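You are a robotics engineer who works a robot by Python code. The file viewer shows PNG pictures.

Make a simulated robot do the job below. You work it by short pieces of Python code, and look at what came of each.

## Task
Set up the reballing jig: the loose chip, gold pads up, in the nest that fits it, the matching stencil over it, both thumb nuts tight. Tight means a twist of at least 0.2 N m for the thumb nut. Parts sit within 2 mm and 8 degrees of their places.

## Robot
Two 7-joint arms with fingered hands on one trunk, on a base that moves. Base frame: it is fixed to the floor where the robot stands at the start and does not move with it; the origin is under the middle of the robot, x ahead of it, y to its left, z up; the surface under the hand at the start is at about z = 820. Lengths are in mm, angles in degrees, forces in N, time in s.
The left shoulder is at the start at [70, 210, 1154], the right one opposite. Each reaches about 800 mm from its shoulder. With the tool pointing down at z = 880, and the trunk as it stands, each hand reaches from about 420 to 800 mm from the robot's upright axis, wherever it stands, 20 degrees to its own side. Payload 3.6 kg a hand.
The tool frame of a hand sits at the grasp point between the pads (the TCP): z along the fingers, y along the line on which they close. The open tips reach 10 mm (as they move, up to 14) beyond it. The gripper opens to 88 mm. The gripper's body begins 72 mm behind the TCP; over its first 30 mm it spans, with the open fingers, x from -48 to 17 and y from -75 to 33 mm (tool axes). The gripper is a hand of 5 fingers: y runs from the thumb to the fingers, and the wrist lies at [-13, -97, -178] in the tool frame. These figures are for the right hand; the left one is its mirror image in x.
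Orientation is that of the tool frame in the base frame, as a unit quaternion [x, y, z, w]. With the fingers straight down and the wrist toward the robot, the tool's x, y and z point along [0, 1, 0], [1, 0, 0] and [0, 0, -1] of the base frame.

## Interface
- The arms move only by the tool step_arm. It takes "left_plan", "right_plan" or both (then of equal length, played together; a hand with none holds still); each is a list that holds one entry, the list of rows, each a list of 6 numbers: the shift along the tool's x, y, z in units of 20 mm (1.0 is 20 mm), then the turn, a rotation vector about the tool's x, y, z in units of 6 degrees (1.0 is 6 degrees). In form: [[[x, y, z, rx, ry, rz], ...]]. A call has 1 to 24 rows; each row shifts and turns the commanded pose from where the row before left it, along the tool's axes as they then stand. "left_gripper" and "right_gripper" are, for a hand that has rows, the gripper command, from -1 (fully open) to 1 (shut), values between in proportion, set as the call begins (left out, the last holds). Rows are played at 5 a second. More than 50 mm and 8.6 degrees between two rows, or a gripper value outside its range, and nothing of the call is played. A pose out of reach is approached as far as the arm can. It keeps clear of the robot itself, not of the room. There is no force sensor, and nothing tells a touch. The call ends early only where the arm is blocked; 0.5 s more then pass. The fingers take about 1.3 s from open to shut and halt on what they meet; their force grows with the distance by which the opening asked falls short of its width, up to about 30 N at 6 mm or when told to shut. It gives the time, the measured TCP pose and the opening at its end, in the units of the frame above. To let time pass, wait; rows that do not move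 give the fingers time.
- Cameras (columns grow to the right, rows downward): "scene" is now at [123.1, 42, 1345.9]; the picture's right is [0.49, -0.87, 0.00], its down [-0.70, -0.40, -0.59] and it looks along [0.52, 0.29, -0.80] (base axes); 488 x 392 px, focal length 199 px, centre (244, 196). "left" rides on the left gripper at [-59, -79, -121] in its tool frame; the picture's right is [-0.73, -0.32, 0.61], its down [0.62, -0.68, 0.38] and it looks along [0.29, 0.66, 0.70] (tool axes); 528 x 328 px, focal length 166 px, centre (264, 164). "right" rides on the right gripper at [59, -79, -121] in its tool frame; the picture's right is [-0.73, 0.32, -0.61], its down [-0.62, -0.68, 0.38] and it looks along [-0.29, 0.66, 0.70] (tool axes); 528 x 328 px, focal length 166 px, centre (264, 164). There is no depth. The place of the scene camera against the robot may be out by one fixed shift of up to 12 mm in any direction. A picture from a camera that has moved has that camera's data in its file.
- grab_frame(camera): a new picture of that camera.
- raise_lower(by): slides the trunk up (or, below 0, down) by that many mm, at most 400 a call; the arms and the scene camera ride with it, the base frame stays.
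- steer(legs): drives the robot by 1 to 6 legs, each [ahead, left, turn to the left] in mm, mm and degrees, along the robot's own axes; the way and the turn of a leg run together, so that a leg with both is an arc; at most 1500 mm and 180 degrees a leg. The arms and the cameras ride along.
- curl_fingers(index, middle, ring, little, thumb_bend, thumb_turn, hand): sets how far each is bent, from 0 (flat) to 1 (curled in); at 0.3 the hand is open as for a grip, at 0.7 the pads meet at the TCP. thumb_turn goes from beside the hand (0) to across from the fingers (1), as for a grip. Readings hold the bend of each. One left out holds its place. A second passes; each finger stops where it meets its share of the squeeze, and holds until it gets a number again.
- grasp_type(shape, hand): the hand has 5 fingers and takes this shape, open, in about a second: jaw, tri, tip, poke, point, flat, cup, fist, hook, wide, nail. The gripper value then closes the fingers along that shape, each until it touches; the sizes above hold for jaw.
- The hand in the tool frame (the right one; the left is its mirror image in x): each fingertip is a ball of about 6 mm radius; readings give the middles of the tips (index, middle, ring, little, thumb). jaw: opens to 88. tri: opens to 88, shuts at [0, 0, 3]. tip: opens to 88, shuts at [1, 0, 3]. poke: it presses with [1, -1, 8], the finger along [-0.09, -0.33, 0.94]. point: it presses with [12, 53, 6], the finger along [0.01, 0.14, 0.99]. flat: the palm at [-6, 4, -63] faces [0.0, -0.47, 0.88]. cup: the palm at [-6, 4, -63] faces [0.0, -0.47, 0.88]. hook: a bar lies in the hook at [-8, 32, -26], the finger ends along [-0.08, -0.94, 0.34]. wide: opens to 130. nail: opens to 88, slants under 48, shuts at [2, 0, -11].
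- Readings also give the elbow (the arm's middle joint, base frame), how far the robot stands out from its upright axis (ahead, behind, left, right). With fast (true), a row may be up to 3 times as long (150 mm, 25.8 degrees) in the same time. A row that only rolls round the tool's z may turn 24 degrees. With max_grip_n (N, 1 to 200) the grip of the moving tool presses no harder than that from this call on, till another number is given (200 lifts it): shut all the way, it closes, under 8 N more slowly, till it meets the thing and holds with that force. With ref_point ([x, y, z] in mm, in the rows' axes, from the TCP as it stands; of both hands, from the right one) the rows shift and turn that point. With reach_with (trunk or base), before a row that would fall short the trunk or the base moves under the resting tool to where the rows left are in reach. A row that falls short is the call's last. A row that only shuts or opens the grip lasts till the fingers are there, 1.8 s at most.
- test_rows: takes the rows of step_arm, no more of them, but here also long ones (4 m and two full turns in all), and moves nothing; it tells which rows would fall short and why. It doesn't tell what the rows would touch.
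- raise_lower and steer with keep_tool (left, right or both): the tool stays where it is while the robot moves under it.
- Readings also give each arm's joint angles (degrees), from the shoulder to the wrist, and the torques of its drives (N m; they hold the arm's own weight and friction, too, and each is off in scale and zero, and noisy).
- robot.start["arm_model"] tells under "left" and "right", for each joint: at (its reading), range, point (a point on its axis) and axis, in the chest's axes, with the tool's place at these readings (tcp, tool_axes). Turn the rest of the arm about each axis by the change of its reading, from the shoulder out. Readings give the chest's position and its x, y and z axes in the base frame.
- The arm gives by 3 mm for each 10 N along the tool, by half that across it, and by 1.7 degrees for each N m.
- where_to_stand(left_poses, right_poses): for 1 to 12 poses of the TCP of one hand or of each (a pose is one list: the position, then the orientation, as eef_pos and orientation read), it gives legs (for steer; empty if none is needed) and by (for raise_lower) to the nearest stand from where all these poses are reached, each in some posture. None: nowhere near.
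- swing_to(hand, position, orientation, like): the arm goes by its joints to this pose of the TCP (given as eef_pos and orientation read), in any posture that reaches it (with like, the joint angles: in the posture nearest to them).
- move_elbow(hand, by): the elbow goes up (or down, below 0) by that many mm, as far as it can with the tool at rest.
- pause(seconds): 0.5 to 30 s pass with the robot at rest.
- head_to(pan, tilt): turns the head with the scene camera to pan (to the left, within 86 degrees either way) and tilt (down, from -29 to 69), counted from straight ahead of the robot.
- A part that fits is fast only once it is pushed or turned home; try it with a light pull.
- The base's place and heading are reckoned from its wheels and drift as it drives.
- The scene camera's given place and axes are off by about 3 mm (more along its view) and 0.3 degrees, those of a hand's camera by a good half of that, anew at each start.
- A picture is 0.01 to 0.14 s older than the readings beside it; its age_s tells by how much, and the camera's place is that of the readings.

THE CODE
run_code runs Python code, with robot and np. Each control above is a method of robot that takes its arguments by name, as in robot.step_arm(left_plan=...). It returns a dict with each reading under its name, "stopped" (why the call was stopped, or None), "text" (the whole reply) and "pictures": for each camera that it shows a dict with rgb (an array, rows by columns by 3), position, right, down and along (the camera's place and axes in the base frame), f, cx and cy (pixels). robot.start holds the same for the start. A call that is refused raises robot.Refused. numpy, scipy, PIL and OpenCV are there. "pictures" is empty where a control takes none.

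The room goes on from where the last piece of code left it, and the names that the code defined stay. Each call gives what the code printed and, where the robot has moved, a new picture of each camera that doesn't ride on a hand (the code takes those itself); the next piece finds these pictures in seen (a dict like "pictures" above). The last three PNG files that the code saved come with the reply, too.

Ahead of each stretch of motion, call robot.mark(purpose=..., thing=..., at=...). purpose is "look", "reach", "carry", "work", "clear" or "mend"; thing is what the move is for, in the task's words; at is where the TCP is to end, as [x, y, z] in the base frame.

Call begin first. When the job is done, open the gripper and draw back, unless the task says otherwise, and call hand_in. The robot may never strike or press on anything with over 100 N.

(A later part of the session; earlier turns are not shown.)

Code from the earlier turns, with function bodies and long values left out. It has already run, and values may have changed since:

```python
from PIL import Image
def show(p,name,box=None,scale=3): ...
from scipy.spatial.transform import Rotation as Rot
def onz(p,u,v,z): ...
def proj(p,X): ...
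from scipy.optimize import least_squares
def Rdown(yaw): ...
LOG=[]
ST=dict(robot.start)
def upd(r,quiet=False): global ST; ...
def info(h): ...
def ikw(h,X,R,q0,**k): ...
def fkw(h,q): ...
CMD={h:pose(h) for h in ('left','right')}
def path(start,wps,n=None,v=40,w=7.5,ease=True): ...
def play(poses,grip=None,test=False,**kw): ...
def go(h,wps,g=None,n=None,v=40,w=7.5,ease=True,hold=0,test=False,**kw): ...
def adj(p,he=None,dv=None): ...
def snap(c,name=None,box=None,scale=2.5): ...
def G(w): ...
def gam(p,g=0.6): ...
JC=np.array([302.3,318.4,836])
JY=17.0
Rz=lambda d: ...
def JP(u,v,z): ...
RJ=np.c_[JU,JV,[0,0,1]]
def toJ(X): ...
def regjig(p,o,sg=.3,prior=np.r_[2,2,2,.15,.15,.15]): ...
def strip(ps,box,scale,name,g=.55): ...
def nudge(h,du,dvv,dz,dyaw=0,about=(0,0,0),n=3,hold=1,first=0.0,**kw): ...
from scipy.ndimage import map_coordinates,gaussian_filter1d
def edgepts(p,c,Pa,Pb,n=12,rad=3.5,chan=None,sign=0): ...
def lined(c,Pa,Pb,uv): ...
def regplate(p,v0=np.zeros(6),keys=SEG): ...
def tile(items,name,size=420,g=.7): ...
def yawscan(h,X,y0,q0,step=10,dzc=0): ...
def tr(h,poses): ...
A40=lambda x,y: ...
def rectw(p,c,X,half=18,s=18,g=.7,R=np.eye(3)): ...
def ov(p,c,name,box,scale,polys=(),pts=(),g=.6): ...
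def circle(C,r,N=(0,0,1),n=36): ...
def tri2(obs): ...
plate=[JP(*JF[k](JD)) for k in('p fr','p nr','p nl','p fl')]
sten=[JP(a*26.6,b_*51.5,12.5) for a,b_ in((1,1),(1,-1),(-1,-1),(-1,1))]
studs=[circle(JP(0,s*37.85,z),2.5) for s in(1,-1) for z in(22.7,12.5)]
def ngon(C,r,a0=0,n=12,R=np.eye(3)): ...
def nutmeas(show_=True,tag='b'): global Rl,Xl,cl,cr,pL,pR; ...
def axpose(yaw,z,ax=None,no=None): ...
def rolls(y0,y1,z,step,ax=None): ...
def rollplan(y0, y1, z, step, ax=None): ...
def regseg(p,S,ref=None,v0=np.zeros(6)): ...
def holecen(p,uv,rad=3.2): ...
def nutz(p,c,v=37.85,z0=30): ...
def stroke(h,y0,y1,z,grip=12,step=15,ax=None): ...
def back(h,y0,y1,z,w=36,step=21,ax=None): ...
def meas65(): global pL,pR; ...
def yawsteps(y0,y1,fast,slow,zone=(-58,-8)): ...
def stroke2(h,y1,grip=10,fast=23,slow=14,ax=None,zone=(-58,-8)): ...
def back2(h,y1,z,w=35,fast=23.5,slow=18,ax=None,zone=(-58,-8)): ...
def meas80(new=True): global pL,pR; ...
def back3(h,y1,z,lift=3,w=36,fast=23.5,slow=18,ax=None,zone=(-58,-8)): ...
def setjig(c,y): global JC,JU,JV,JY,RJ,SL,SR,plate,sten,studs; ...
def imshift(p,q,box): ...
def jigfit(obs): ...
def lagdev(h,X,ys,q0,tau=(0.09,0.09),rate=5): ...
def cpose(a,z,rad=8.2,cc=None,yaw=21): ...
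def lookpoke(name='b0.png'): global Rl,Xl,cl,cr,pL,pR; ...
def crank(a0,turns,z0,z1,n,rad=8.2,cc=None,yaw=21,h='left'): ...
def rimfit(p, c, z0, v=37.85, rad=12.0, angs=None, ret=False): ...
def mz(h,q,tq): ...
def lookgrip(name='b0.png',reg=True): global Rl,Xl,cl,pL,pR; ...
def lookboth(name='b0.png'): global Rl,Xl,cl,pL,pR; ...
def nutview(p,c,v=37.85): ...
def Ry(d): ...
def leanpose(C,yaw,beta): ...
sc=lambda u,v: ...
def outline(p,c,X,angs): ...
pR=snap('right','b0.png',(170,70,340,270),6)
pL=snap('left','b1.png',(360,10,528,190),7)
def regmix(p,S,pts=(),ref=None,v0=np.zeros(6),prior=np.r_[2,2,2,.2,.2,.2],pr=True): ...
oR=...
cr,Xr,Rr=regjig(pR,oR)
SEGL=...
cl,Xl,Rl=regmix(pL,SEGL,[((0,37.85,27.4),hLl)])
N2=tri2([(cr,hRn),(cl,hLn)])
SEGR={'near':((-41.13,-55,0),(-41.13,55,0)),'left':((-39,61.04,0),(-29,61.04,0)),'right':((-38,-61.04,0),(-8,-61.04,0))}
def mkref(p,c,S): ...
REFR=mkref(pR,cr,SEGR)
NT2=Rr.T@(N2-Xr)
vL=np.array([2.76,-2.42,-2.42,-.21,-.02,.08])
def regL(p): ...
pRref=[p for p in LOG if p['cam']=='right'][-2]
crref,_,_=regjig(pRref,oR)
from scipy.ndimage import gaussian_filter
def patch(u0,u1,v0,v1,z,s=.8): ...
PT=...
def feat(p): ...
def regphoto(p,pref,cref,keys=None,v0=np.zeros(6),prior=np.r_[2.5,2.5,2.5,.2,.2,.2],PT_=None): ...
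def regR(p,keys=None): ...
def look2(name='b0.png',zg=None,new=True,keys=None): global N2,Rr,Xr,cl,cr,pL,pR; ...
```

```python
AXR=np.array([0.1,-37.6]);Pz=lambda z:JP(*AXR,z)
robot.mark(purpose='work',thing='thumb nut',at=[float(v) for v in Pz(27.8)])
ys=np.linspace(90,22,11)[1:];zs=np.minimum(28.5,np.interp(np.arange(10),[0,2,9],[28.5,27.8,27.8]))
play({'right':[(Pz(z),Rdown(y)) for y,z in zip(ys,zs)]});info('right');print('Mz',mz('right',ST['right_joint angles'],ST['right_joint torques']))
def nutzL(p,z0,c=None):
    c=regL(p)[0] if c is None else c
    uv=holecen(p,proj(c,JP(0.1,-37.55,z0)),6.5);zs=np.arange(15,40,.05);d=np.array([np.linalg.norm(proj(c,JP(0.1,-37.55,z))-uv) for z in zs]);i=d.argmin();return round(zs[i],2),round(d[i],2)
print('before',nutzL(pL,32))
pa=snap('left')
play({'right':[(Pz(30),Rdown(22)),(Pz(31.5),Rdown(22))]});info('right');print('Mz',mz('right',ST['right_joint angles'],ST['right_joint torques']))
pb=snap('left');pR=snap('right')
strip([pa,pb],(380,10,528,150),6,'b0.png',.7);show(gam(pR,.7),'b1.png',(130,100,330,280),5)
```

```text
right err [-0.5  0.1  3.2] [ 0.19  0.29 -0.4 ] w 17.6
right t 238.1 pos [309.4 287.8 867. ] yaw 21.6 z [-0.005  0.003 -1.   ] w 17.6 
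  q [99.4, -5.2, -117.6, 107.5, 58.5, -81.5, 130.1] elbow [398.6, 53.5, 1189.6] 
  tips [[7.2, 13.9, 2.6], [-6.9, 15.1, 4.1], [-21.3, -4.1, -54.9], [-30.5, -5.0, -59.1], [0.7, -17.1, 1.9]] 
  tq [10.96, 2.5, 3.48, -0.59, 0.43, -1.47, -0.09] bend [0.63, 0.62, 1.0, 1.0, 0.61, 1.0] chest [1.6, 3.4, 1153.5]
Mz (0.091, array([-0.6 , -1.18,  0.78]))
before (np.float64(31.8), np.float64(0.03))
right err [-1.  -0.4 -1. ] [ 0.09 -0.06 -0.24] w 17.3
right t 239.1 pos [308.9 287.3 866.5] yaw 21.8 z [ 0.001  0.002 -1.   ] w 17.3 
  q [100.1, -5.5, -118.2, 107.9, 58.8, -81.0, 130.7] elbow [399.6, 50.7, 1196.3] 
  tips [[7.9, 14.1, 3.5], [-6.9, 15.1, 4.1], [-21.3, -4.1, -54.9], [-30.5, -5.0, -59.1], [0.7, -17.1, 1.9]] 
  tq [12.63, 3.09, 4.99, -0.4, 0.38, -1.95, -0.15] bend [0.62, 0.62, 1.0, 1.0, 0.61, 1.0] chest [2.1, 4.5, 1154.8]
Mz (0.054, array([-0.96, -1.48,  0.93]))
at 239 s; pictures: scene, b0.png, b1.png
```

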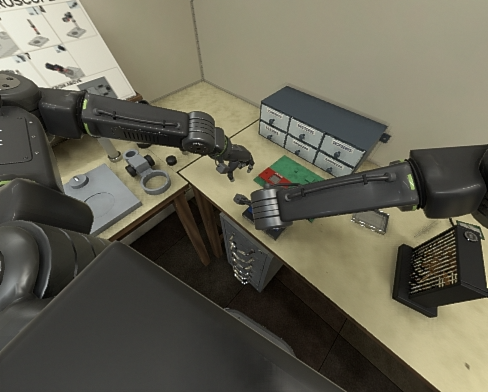

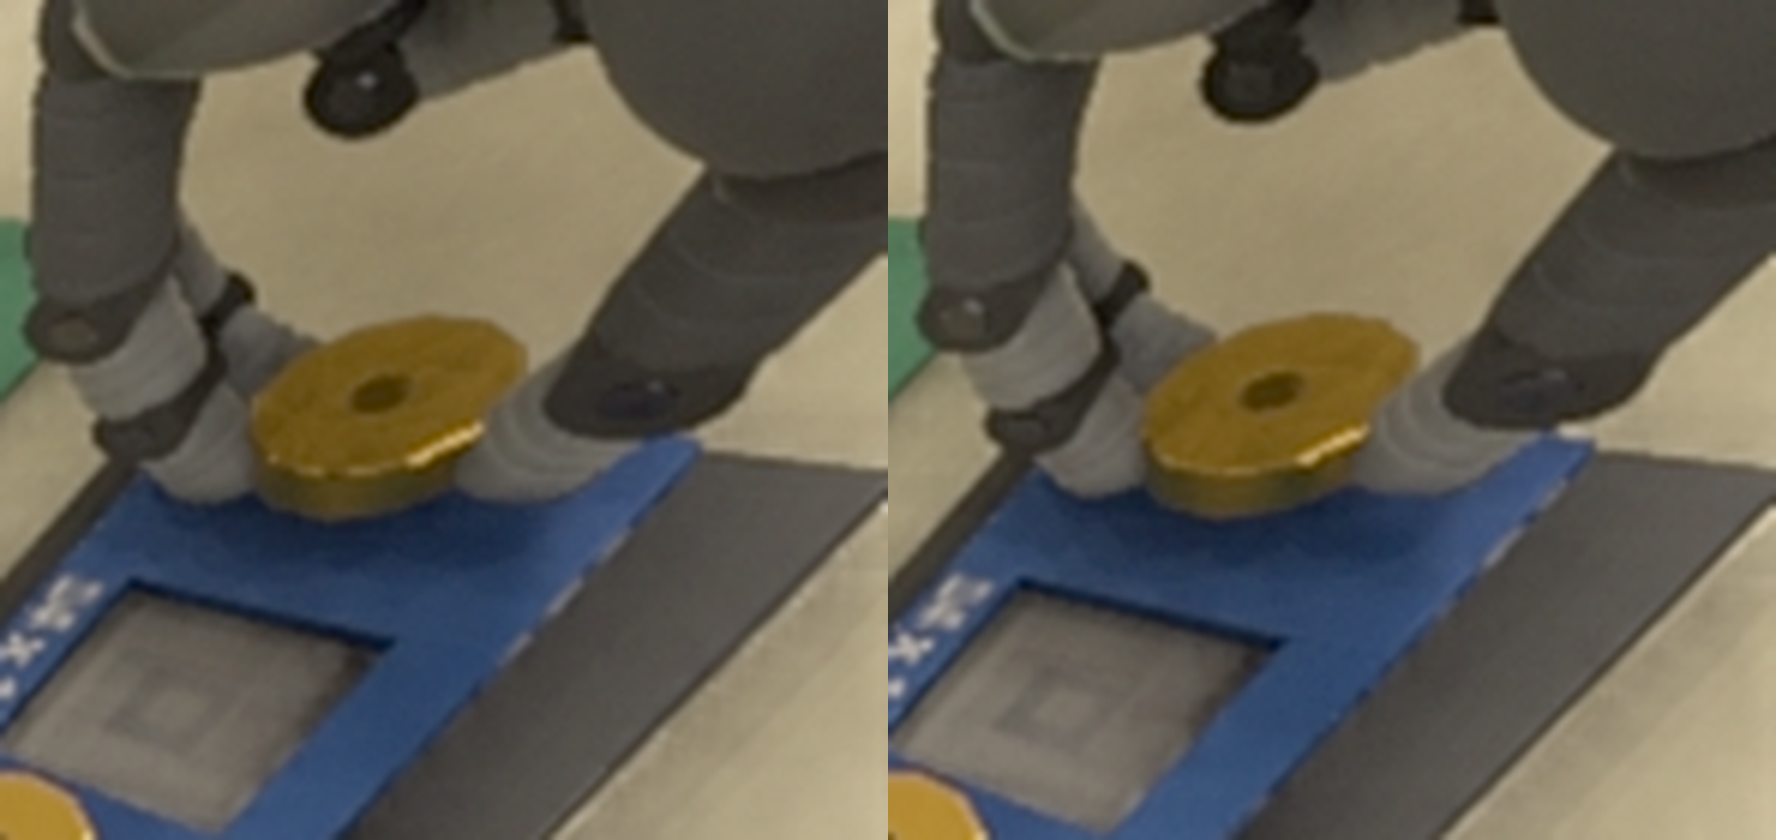

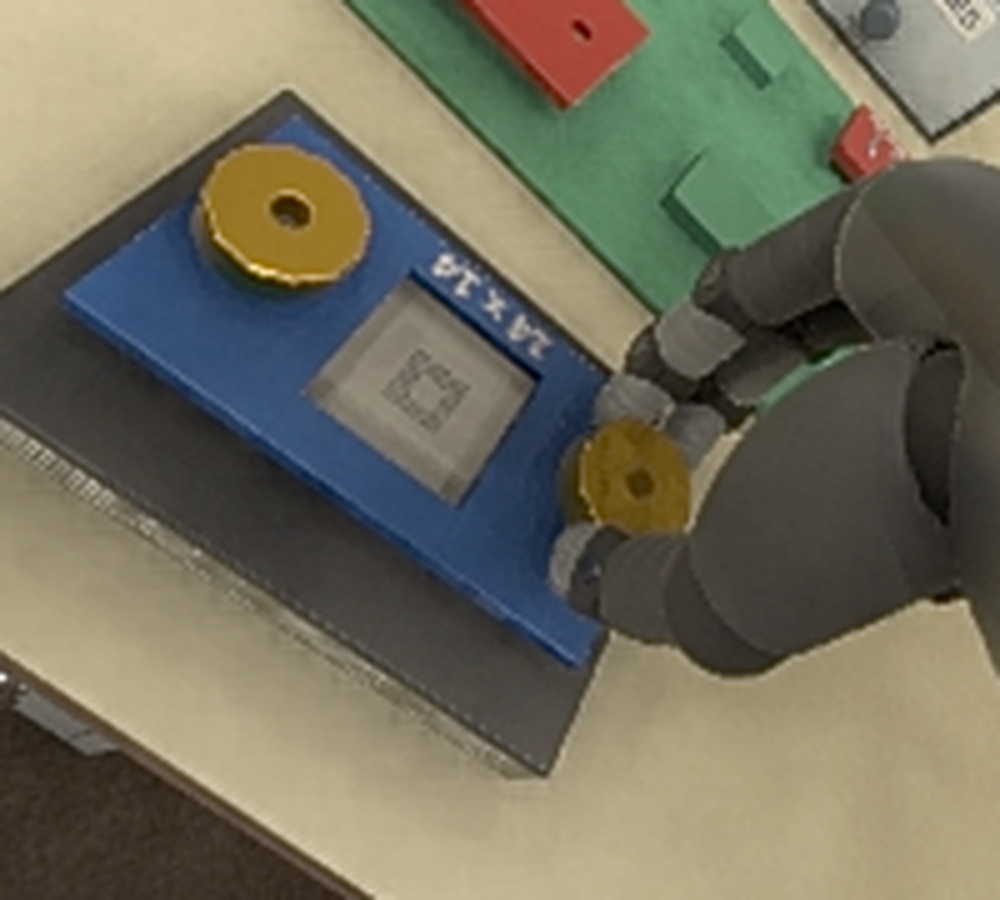

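```python
for p_ in (pa,pb):
    c,X_,R_=regmix(p_,SEGL,v0=vL);print(nutzL(p_,32,c))
```

```text
dv [ 2.54 -2.88 -1.94  0.05 -0.07  0.13] rms 0.35 {'near': np.float64(0.01), 'right': np.float64(0.03), 'far': np.float64(-0.03), 'left': np.float64(-0.06)} []
(np.float64(31.45), np.float64(0.02))
dv [ 3.26 -0.9  -2.93  0.14 -0.07  0.02] rms 0.31 {'near': np.float64(0.02), 'right': np.float64(0.04), 'far': np.float64(-0.05), 'left': np.float64(-0.07)} []
(np.float64(31.55), np.float64(0.02))
at 239 s; pictures: none, as the robot has not moved
```

```python
CCR=np.array([2.1,-39.05])
robot.mark(purpose='reach',thing='thumb nut',at=[float(v) for v in cpose(0,39.5,7.8,CCR,65)[0]])
p,R=CMD['right']
play({'right':[(p,R)]+path(CMD['right'],[(p+[0,0,12],Rdown(28)),(cpose(0,58,7.8,CCR,65)[0],Rdown(65))],n=7)},{'right':G(40)})
r=upd(robot.grasp_type(shape='poke',hand='right'))
go('right',[cpose(0,45,7.8,CCR,65)],n=4,hold=2);info('right')
pR=snap('right','b0.png',(130,80,330,280),5);pL=snap('left');show(gam(pL,.7),'b1.png',(360,10,528,190),6)
```

```text
right err [-2.8 -0.5  1.4] [ 0.17 -0.27  0.18] w 40.1
right err [-1.  -2.2  1.3] [ 0.17 -0.27  0.04] w 0.0
right t 245.3 pos [318.6 287.4 882.3] yaw 65.0 z [ 0.005  0.003 -1.   ] w 0.0 
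  q [99.1, 10.3, -116.7, 115.0, 45.1, -56.5, 90.6] elbow [444.3, -13.1, 1188.9] 
  tips [[1.8, 1.7, 2.6], [-8.3, -4.0, -38.9], [-21.0, -5.9, -46.2], [-31.2, -7.0, -51.7], [5.1, -1.4, -33.5]] 
  tq [11.39, 1.56, 6.7, -1.01, -0.36, -0.26, -0.02] bend [0.71, 0.93, 0.95, 0.96, 1.0, 1.0] chest [1.9, 2.4, 1154.7]
at 245 s; pictures: scene, b0.png, b1.png
```

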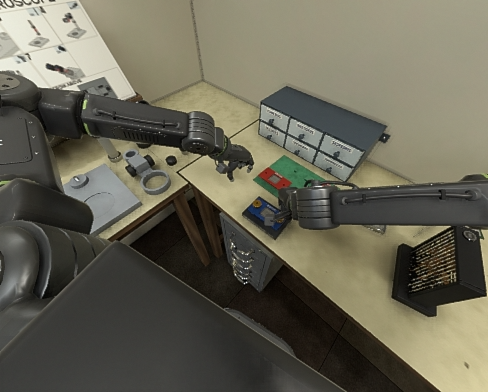

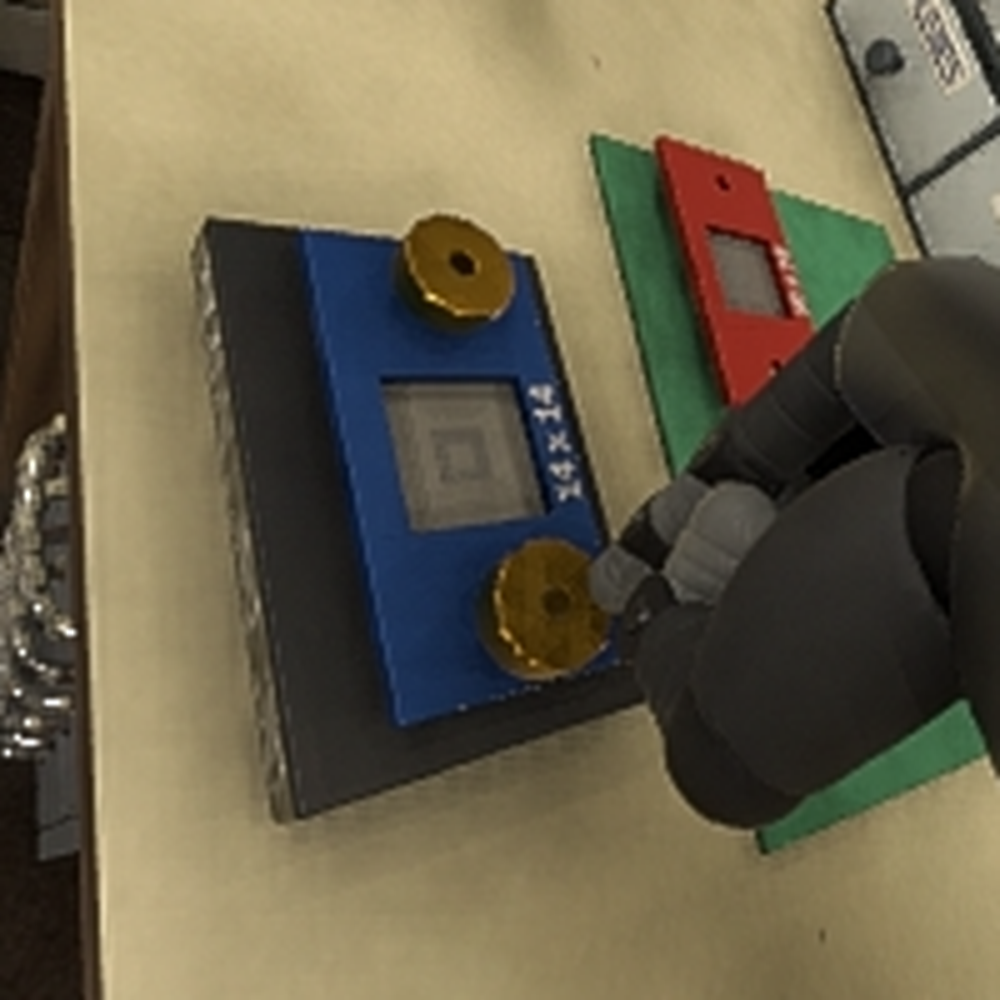

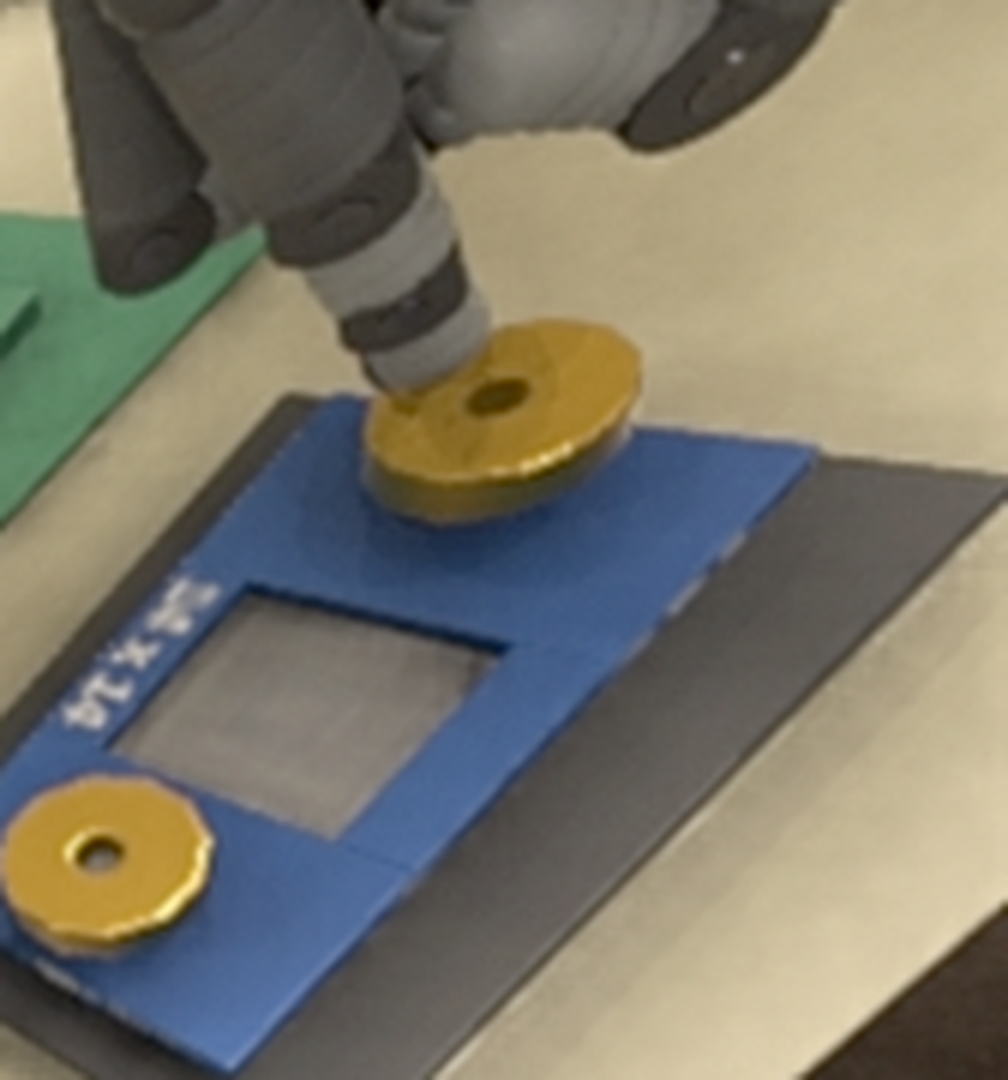

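```python
b=np.array([130,80]);oR2={'p nl':b+np.array([208,216])/5,'p fl':b+np.array([534,257])/5,'p nr':b+np.array([299,818])/5,'nut l':holecen(pR,b+np.array([461,264])/5,2.4)}
cr,Xr,Rr=regjig(pR,oR2);pRref,crref=pR,cr
tip=Xr+Rr@np.array(ST['right_fingertips'][0]);print('tcp',toJ(Xr).round(2),'cmd',toJ(CMD['right'][0]).round(2),'tip',toJ(tip).round(2),nutz(pR,cr,-37.6,31))
cl,_,_=regL(pL);print(nutzL(pL,31.5,cl))
ov(pL,cl,'b0.png',(400,40,480,110),13,[circle(tip,6,cl['position']-tip),circle(JP(7.5,-37.55,31.5),1)],[tip,tip-[0,0,8.4]],g=.7);
```

```text
dv [-0.29  1.14 -0.25  0.03 -0.04  0.02] res [-0.1  0.1  0.2 -0.2 -0.  -0.1 -0.1  0.1]
tcp [  9.04 -39.58  44.61] cmd [  9.9  -39.05  45.  ] tip [  8.96 -37.1   42.01] (np.float64(31.8), np.float64(0.2))
(np.float64(31.95), np.float64(0.58))
at 245 s; pictures: b0.png
```

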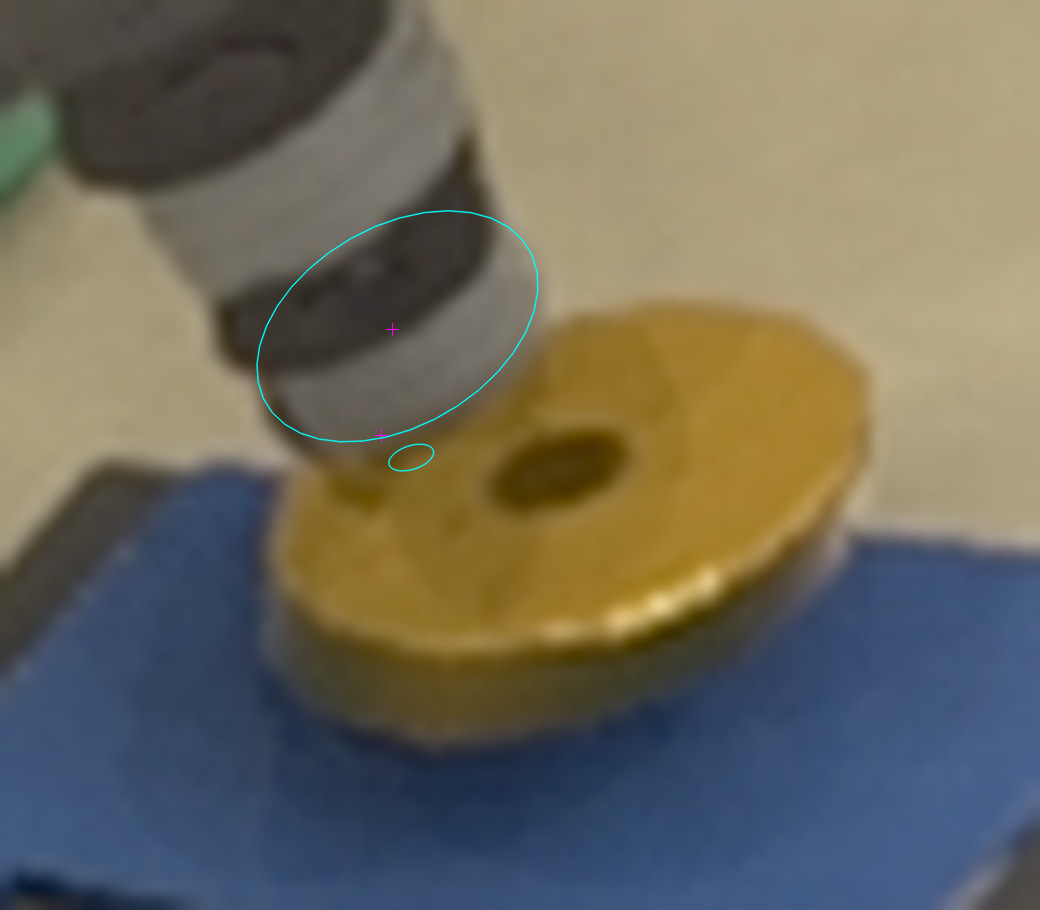

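```python
print(toJ(onz(cl,400+356/13,40+482/13,836+31.5)).round(1))
CCR=np.array([0.8,-39.7])
robot.mark(purpose='work',thing='thumb nut',at=[float(v) for v in cpose(0,37,8,CCR,65)[0]])
play({'right':[cpose(0,42.5,7.8,CCR,65),cpose(0,40.5,7.6,CCR,65)]});print(ST['right_joint torques'],ST['right_fingertips'][0])
ang=crank(0,2,40.5,39.2,24,8.2,CCR,65,'right')
def look3(name='b0.png',z0=30):
    global pL,pR,cl,cr,Xr,Rr
    pR=snap('right');pL=snap('left');cr,Xr,Rr=regphoto(pR,pRref,crref,['wnl','wnr','snl','snr','snear','pnl','pnr','nut']);cl,_,_=regL(pL)
    tip=Xr+Rr@np.array(ST['right_fingertips'][0]);zl=nutzL(pL,z0,cl)
    print('tcp',toJ(Xr).round(2),'cmd',toJ(CMD['right'][0]).round(2),'tip',toJ(tip).round(2),'nut L',zl,'nut R',nutz(pR,cr,-37.6,z0))
    N=JP(0.1,-37.55,zl[0])
    a=ov(pR,cr,None,(215,165,290,235),12,[circle(N,12),circle(N,2.7)],[tip],g=.7);b_=ov(pL,cl,None,(405,45,490,115),12,[circle(N,12),circle(N,2.7)],[tip],g=.7)
    Image.fromarray(np.concatenate([a,b_],1)).save(name);return zl[0]
zt=look3()
```

```text
[  9.1 -35.5  31.5]
right err [-1.3 -0.7  1.5] [ 0.2  -0.16  0.04] w 0.0
[10.64, -0.08, 5.54, -0.66, -0.15, -0.05, -0.03] [1.8, 1.7, 2.6]
right err [-1.8 -0.7  1.5] [ 0.09 -0.14  0.04] w 0.0
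 stop None t 251.2 tq [11.29, 2.29, 4.72, -0.7, -0.11, -0.7, -0.13] tip [2.4, -1.1, 2.1]
dv [ 3.97  1.13  0.1  -0.31 -0.21  1.38] {'wnl': 0.99, 'wnr': 0.99, 'snl': 0.99, 'snr': 0.99, 'snear': 1.0, 'pnl': 1.0, 'pnr': 0.99, 'nut': 0.99}
tcp [ 11.09 -40.11  40.77] cmd [  9.  -39.7  39.2] tip [  8.59 -39.28  38.66] nut L (np.float64(32.0), np.float64(1.37)) nut R (np.float64(31.85), np.float64(0.12))
at 251 s; pictures: scene, b0.png
```

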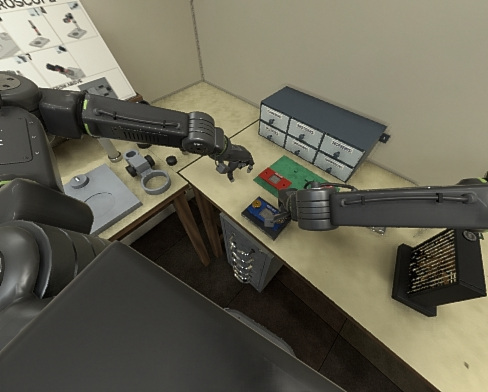

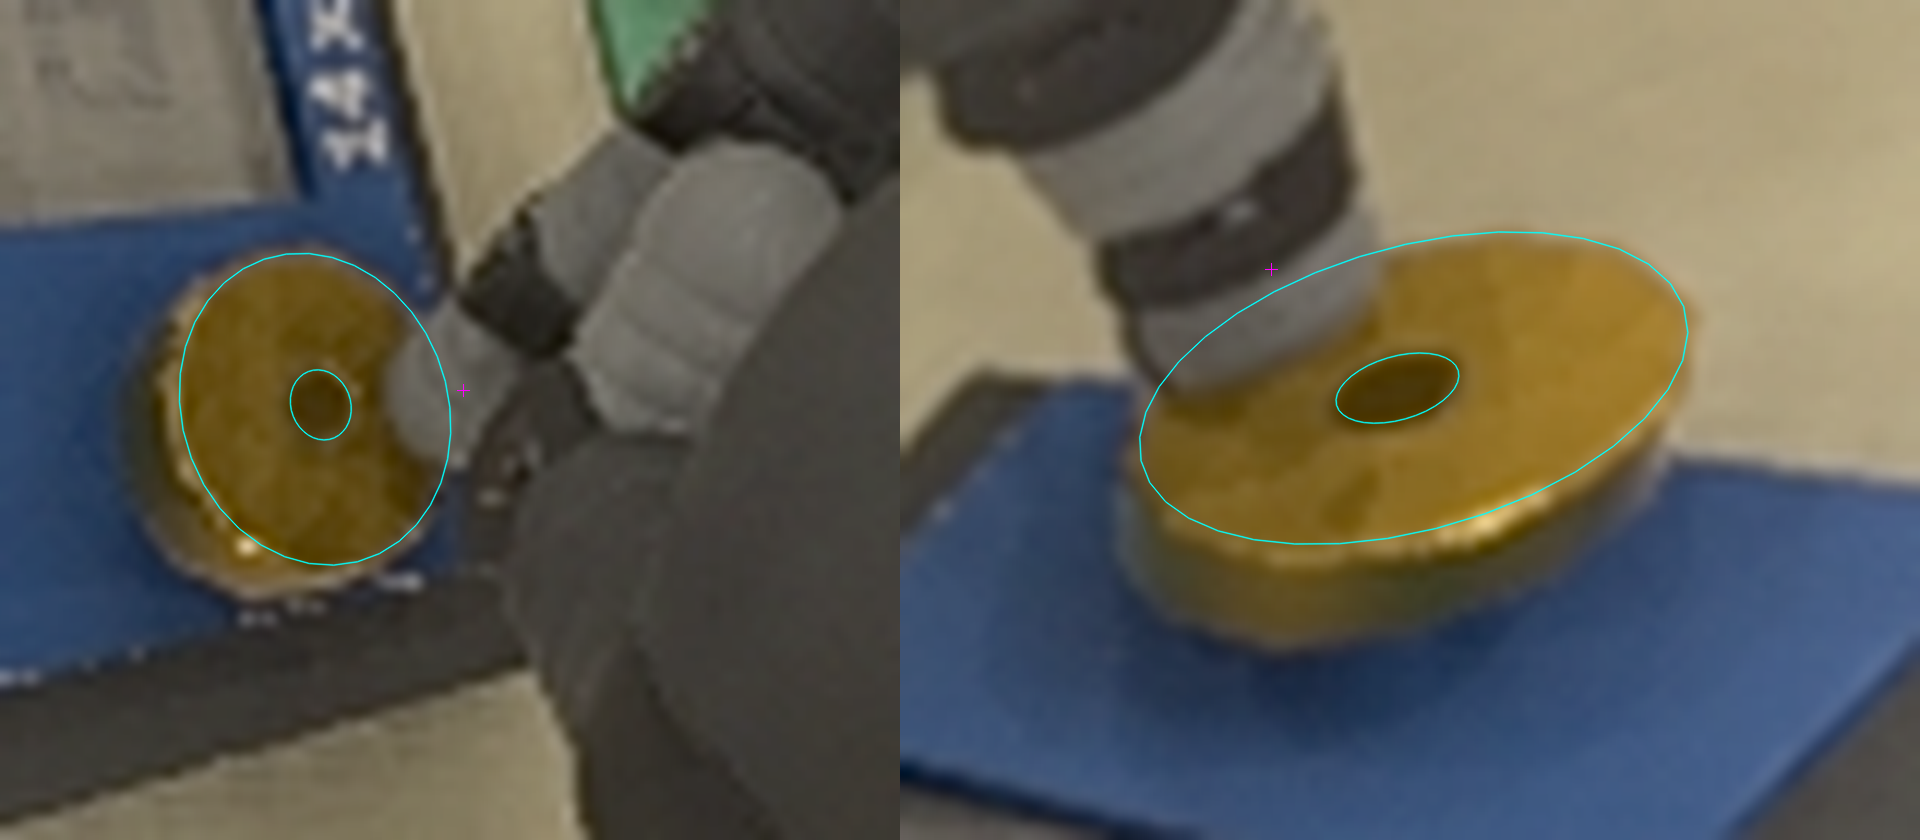

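```python
print(ST['trunk travel left (down, up)'])
def jigmove(c_reg,c_true):
    # pose of the jig given that a camera registered to the old jig pose is really at c_true
    A=np.c_[c_reg['right'],c_reg['down'],c_reg['along']];B=np.c_[c_true['right'],c_true['down'],c_true['along']];D=B@A.T
    dy=np.degrees(np.arctan2(D[1,0]-D[0,1],D[0,0]+D[1,1]));Cn=c_true['position']+D@(JC-c_reg['position']);return Cn.round(2),round(JY+dy,2)
cr_,_,_=regphoto(pR,pRref,crref,['wnl','wnr','snl','snr','snear','pnl','pnr','nut'],prior=np.r_[8,8,2,.2,.2,5])
print('by right',jigmove(cr_,adj(pR,None,np.array([-.2,.5,-.3,0,0,0]))))
cl_,_,_=regmix(pL,SEGL,v0=vL,prior=np.r_[9,9,3,.2,.2,5]);print('by left',jigmove(cl_,adj(pL,None,np.array([1.3,0,-1,0,0,0]))),JC,JY)
X=JP(0,-37.85,30)
for h,y0,rng in(('left',17,(-110,125)),('right',66,(-20,175))):
    q,e=ikw(h,X,Rdown(y0),np.array([100,45,-123,134,35,-60,90]) if h=='left' else np.array(ST['right_joint angles']),it=100,margin=1);q0=q.copy()
    for ys in(np.arange(y0,rng[1],15),np.arange(y0,rng[0],-15)):
        q=q0.copy()
        for y in ys:
            q,e=ikw(h,X,Rdown(y),q,it=60,margin=1);p,R_,ps=fkw(h,q);print(h,y,q.round(0),round(e,1),'elbow',ps[3].round(0))
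```

```text
[-689.0, 251.0]
dv [ 4.22  1.25 -0.39 -0.04 -0.07  1.68] {'wnl': 0.99, 'wnr': 0.99, 'snl': 1.0, 'snr': 0.99, 'snear': 1.0, 'pnl': 1.0, 'pnr': 0.99, 'nut': 1.0}
by right (array([293.81, 323.08, 836.13]), np.float64(17.84))
dv [ 1.67 -2.75 -2.48  0.03 -0.05  1.68] rms 0.86 {'near': np.float64(-0.07), 'right': np.float64(0.05), 'far': np.float64(-0.01), 'left': np.float64(0.04)} []
by left (array([293.13, 325.48, 837.55]), np.float64(17.85)) [297.26460283 323.09970967 836.        ] 19.525216096854535
left 17 [  96.   41. -122.  134.   32.  -67.   98.] 0.0 elbow [  77.  499. 1166.]
left 32 [  93.   37. -119.  133.   36.  -80.  111.] 0.1 elbow [ 100.  489. 1155.]
left 47 [ 105.   23. -130.  131.   47.  -79.  136.] 0.0 elbow [ 151.  448. 1215.]
left 62 [ 109.   15. -133.  127.   59.  -80.  150.] 0.0 elbow [ 178.  414. 1238.]
left 77 [ 111.    9. -134.  122.   71.  -80.  160.] 0.0 elbow [ 194.  390. 1247.]
left 92 [ 112.    6. -134.  117.   83.  -80.  167.] 0.0 elbow [ 204.  372. 1251.]
left 107 [ 121.   -7. -145.  111.  105.  -66.  171.] 0.1 elbow [ 218.  306. 1291.]
left 122 [ 120.   -8. -146.  103.  118.  -68.  171.] 6.5 elbow [ 222.  302. 1286.]
left 17 [  96.   41. -122.  134.   32.  -67.   98.] 0.0 elbow [  77.  499. 1166.]
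left 2 [  99.   45. -126.  133.   32.  -53.   84.] 0.2 elbow [  58.  506. 1177.]
left -13 [ 104.   46. -131.  130.   37.  -38.   68.] 0.0 elbow [  49.  508. 1193.]
left -28 [ 111.   42. -140.  126.   46.  -22.   52.] 0.0 elbow [  59.  499. 1223.]
left -43 [ 116.   37. -146.  121.   87.   -9.    3.] 0.1 elbow [  76.  486. 1246.]
left -58 [ 104.   45. -129.  115.  114.  -27.  -42.] 0.1 elbow [  54.  506. 1195.]
left -73 [  97.   44. -121.  109.  123.  -40.  -62.] 0.0 elbow [  61.  506. 1172.]
left -88 [  94.   41. -116.  103.  127.  -51.  -78.] 0.2 elbow [  77.  499. 1162.]
left -103 [  92.   37. -114.   98.  129.  -62.  -91.] 0.1 elbow [  97.  490. 1156.]
right 66 [  96.    9. -117.  114.   42.  -57.   90.] 0.0 elbow [ 444.  -11. 1175.]
right 81 [  98.   11. -120.  112.   45.  -43.   76.] 0.2 elbow [ 449.  -23. 1187.]
right 96 [ 103.   10. -125.  109.   53.  -27.   60.] 0.0 elbow [ 445.  -21. 1210.]
right 111 [ 115.   -0. -140.  105.   71.   -2.   42.] 0.1 elbow [ 407.   16. 1264.]
right 126 [ 117.   -6. -146.   99.   35.   15.   71.] 0.0 elbow [ 387.   36. 1274.]
right 141 [ 114.   -6. -145.   92.   18.   27.   74.] 0.0 elbow [ 390.   40. 1261.]
right 156 [ 112.   -8. -145.   84.   12.   40.   69.] 0.0 elbow [ 385.   52. 1249.]
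right 171 [ 110.  -11. -145.   76.    6.   52.   62.] 0.0 elbow [ 377.   66. 1235.]
right 66 [  96.    9. -117.  114.   42.  -57.   90.] 0.0 elbow [ 444.  -11. 1175.]
right 51 [  93.    6. -115.  113.   44.  -70.  103.] 0.1 elbow [ 436.    5. 1164.]
right 36 [  92.    2. -113.  110.   47.  -80.  114.] 0.1 elbow [ 424.   25. 1158.]
right 21 [ 100.   -7. -119.  106.   60.  -80.  131.] 0.0 elbow [ 395.   59. 1196.]
right 6 [ 105.  -14. -123.  100.   73.  -80.  142.] 0.0 elbow [ 365.   83. 1217.]
right -9 [ 108.  -20. -126.   93.   86.  -80.  150.] 0.0 elbow [ 339.  100. 1227.]
at 251 s; pictures: none, as the robot has not moved
```

```python
def movejig(c,y):
    # keep the reference cameras tied to the jig
    global crref
    D=Rz(y-JY);old=JC.copy();setjig([c[0],c[1],836],y)
    q=dict(crref);q['position']=JC+D@(crref['position']-old)
    for k in('right','down','along'):q[k]=D@crref[k]
    crref=q
movejig([293.8,323.1],17.84)
AXR=np.array([0.5,-37.7])
robot.mark(purpose='reach',thing='thumb nut',at=[float(v) for v in JP(*AXR,30)])
p,R=CMD['right'];pr_=path(CMD['right'],[(p+[0,0,6],R),(JP(*AXR,54),Rdown(92))],n=6)
pl_=path(CMD['left'],[((278,478,905),Rdown(0))],n=6)
play({'right':pr_,'left':pl_})
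r=upd(robot.grasp_type(shape='tri',hand='right'))
go('right',[(JP(*AXR,30),Rdown(92))],g=G(35),n=6,hold=1);info('right')
pR=snap('right');pL=snap('left')
KEYS=['wnl','wnr','snl','snr','snear','pnl','pnr','nut']
cr,Xr,Rr=regphoto(pR,pRref,crref,KEYS);zt=nutz(pR,cr,-37.6,31.5)
print('tcp',toJ(Xr).round(2),zt,'nut in tool',(Rr.T@(JP(0.1,-37.6,zt[0])-Xr)).round(2))
ov(pR,cr,'b0.png',(170,110,300,250),8,[plate,sten,circle(JP(0.1,-37.6,zt[0]),12)],g=.7);show(gam(pL,.7),'b1.png',(320,0,528,200),5)
```

```text
right err [-0.1 -1.3  0.1] [-0.    0.11 -0.17] w 0.0
left err [-0.1  0.1 -2. ] [-0.16  0.16 -0.  ] w 46.5
right err [-0.3 -2.1  1.7] [-0.    0.23 -0.17] w 33.8
right t 255.8 pos [305.5 285.3 867.7] yaw 91.8 z [-0.004 -0.    -1.   ] w 33.8 
  q [99.6, 13.2, -120.2, 112.5, 50.5, -35.1, 62.1] elbow [452.3, -34.7, 1188.5] 
  tips [[7.0, 23.4, 2.6], [-7.6, 24.4, 2.4], [-21.0, -5.9, -46.2], [-31.2, -7.0, -51.7], [0.5, -24.0, 3.2]] 
  tq [12.5, 1.56, 6.64, -0.64, -0.17, 0.11, -0.01] bend [0.54, 0.54, 0.95, 0.96, 0.55, 1.0] chest [1.7, 3.9, 1153.9]
dv [-0.48  0.84 -0.75  0.03  0.    0.32] {'wnl': 0.91, 'wnr': 0.91, 'snl': 0.98, 'snr': 0.98, 'snear': 0.99, 'pnl': 0.99, 'pnr': 0.77, 'nut': 0.98}
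tcp [ -1.34 -38.3   29.47] (np.float64(31.25), np.float64(0.48)) nut in tool [-1.19  1.06 -1.78]
at 256 s; pictures: scene, b0.png, b1.png
```

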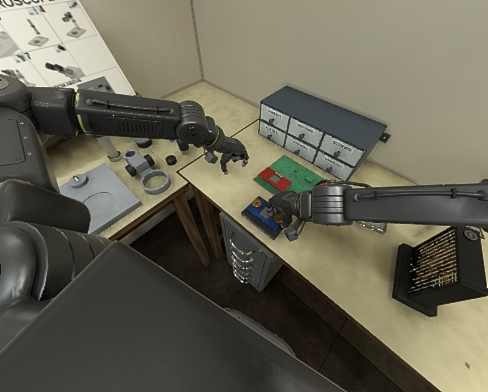

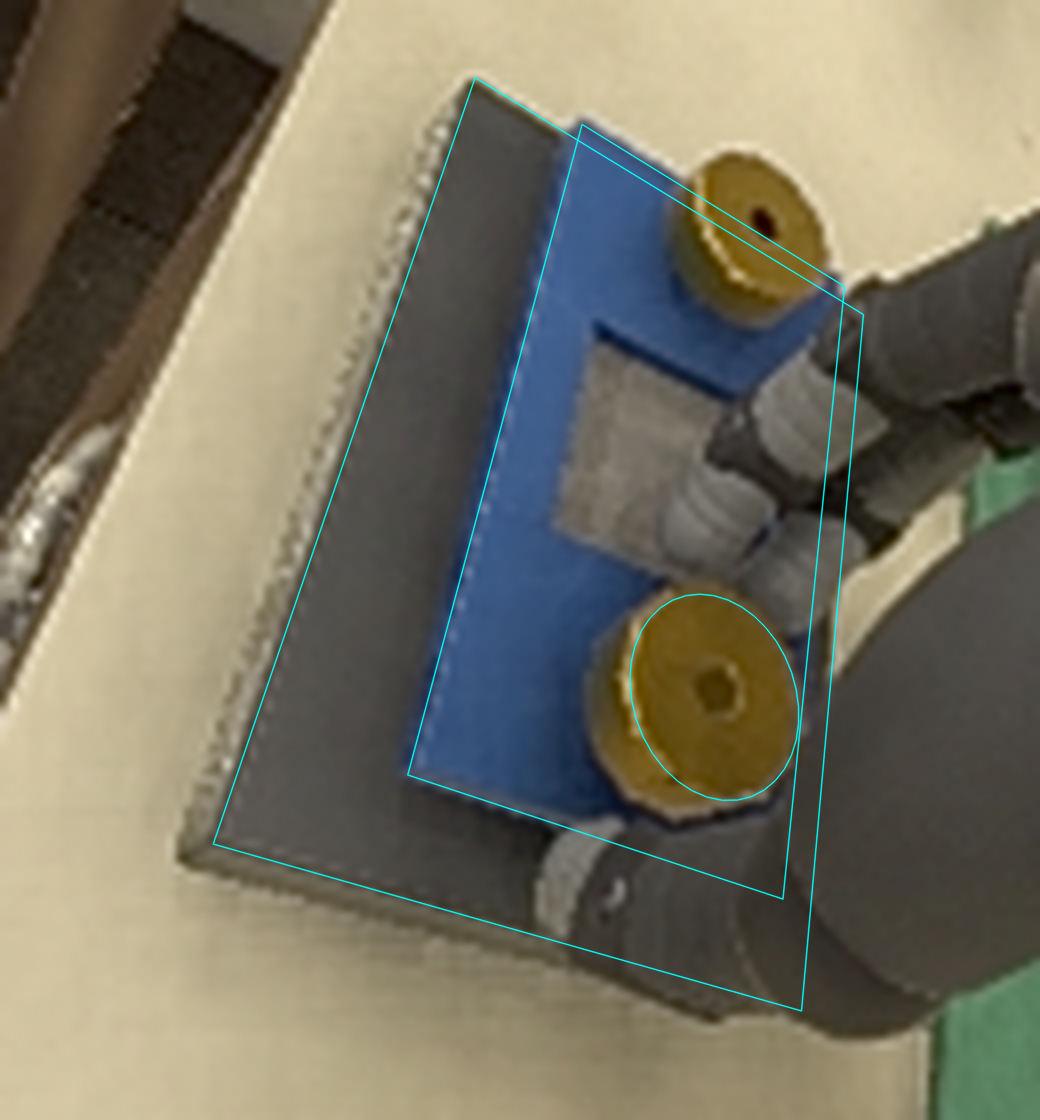

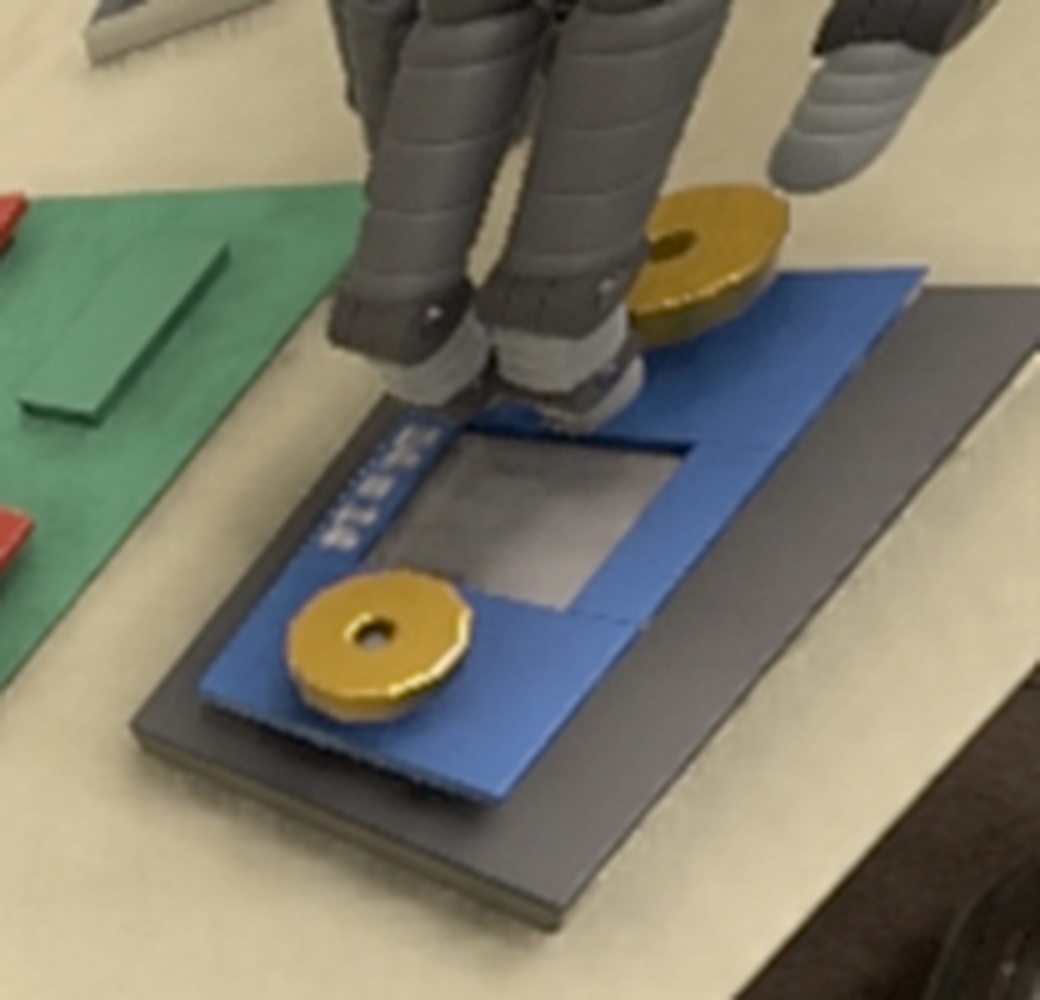

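```python
pRref,crref=pR,cr
A0=np.array([1.3,-37.1]);A1=np.array([1.2,-36.0]);Y0,Y1=92,12
def axp(y,z):
    t=(Y0-y)/(Y0-Y1);t=np.clip(t,0,1)**1.5;return JP(*(A0+(A1-A0)*t),z),Rdown(y)
def rstroke(zg,press=1.5,grip=10):
    ys=np.linspace(Y0,Y1,11)[1:];zs=zg-press*np.minimum(1,np.arange(1,11)/2)
    play({'right':[CMD['right']]+[axp(y,z) for y,z in zip(ys,zs)]},{'right':1},max_grip_n=grip)
    m=mz('right',ST['right_joint angles'],ST['right_joint torques']);print('  t',ST['time'],'Mz',m,'tips',np.array(ST['right_fingertips'])[[0,1,4]].tolist());return m
def rback(zg):
    p,R=CMD['right'];zl=zg+1.5
    pm=axp(Y1+7,zl)[0]
    poses=[(p,R),(pm,Rdown(Y1+7))]+[(pm,Rdown(y)) for y in np.linspace(Y1+7,Y0-7,6)[1:]]+[axp(Y0,zg)]
    play({'right':poses},{'right':G(35)})
HR=[(68,31.25)];TR=68
def rmeas():
    global pR,cr,Xr,Rr
    pR=snap('right');cr,Xr,Rr=regphoto(pR,pRref,crref,KEYS);zt=nutz(pR,cr,-37.6,HR[-1][1]-.2);nt=Rr.T@(JP(0.1,-37.6,zt[0])-Xr)
    HR.append((TR,zt[0]));print('  TR',TR,'top',zt,'nut in tool',nt.round(2));return zt[0],nt
robot.mark(purpose='work',thing='thumb nut',at=[float(v) for v in axp(Y1,28.5)[0]])
zg=30.0
play({'right':[axp(Y0,zg)]})
for i in range(3):
    m=rstroke(zg);TR+=80;zg-=0.22;rback(zg);zt,nt=rmeas()
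    if np.hypot(nt[0]+.3,nt[1]+.3)>2.5: print('off centre');break
ov(pR,cr,'b0.png',(170,110,300,250),8,[plate,sten,circle(JP(0.1,-37.6,zt),12)],g=.7);
```

```text
right err [-0.9 -1.4 -0.5] [-0.    0.23 -0.17] w 35.4
right err [-0.1 -1.9  0.4] [ 0.41 -0.04  0.02] w 19.5
  t 259.9 Mz (-0.031, array([-0.28,  0.24, -0.14])) tips [[8.1, 15.3, 3.0], [-7.6, 15.3, 3.0], [1.3, -15.3, 1.8]]
right err [-0.1 -2.2 -1.2] [-0.11 -0.    0.06] w 34.9
dv [-1.3   0.54 -1.87  0.04 -0.02  0.21] {'wnl': 1.0, 'wnr': 1.0, 'snl': 1.0, 'snr': 0.99, 'snear': 0.99, 'pnl': 1.0, 'pnr': 1.0, 'nut': 1.0}
  TR 148 top (np.float64(31.1), np.float64(0.31)) nut in tool [ 0.22 -0.26 -2.45]
right err [ 0.1 -3.2 -0.2] [ 0.27 -0.22 -0.14] w 17.3
  t 266.5 Mz (0.018, array([-0.3 ,  0.54, -0.25])) tips [[7.3, 14.5, 4.2], [-7.6, 13.8, 3.9], [0.7, -15.6, 2.3]]
right err [-2.1 -0.8  0.2] [0.23 0.23 0.06] w 33.3
dv [-2.63  0.35 -1.08 -0.   -0.05  0.17] {'wnl': 0.99, 'wnr': 0.99, 'snl': 1.0, 'snr': 0.99, 'snear': 1.0, 'pnl': 1.0, 'pnr': 0.99, 'nut': 1.0}
  TR 228 top (np.float64(30.9), np.float64(0.4)) nut in tool [-0.41 -1.52 -2.77]
right err [ 0.7 -1.   0.6] [ 0.16  0.02 -0.23] w 15.7
  t 273.3 Mz (-0.02, array([ 0.1 , -0.17,  0.07])) tips [[7.6, 10.8, 4.5], [-6.8, 12.7, 2.9], [-0.5, -17.9, 2.2]]
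right err [-0.8 -1.2  1.3] [ 0.23  0.   -0.4 ] w 36.2
dv [-1.1   0.35 -1.57  0.08 -0.06  0.34] {'wnl': 0.99, 'wnr': 0.99, 'snl': 1.0, 'snr': 0.99, 'snear': 0.99, 'pnl': 1.0, 'pnr': 0.99, 'nut': 1.0}
  TR 308 top (np.float64(30.2), np.float64(0.41)) nut in tool [ 0.72 -1.41 -2.08]
at 276 s; pictures: scene, b0.png
```

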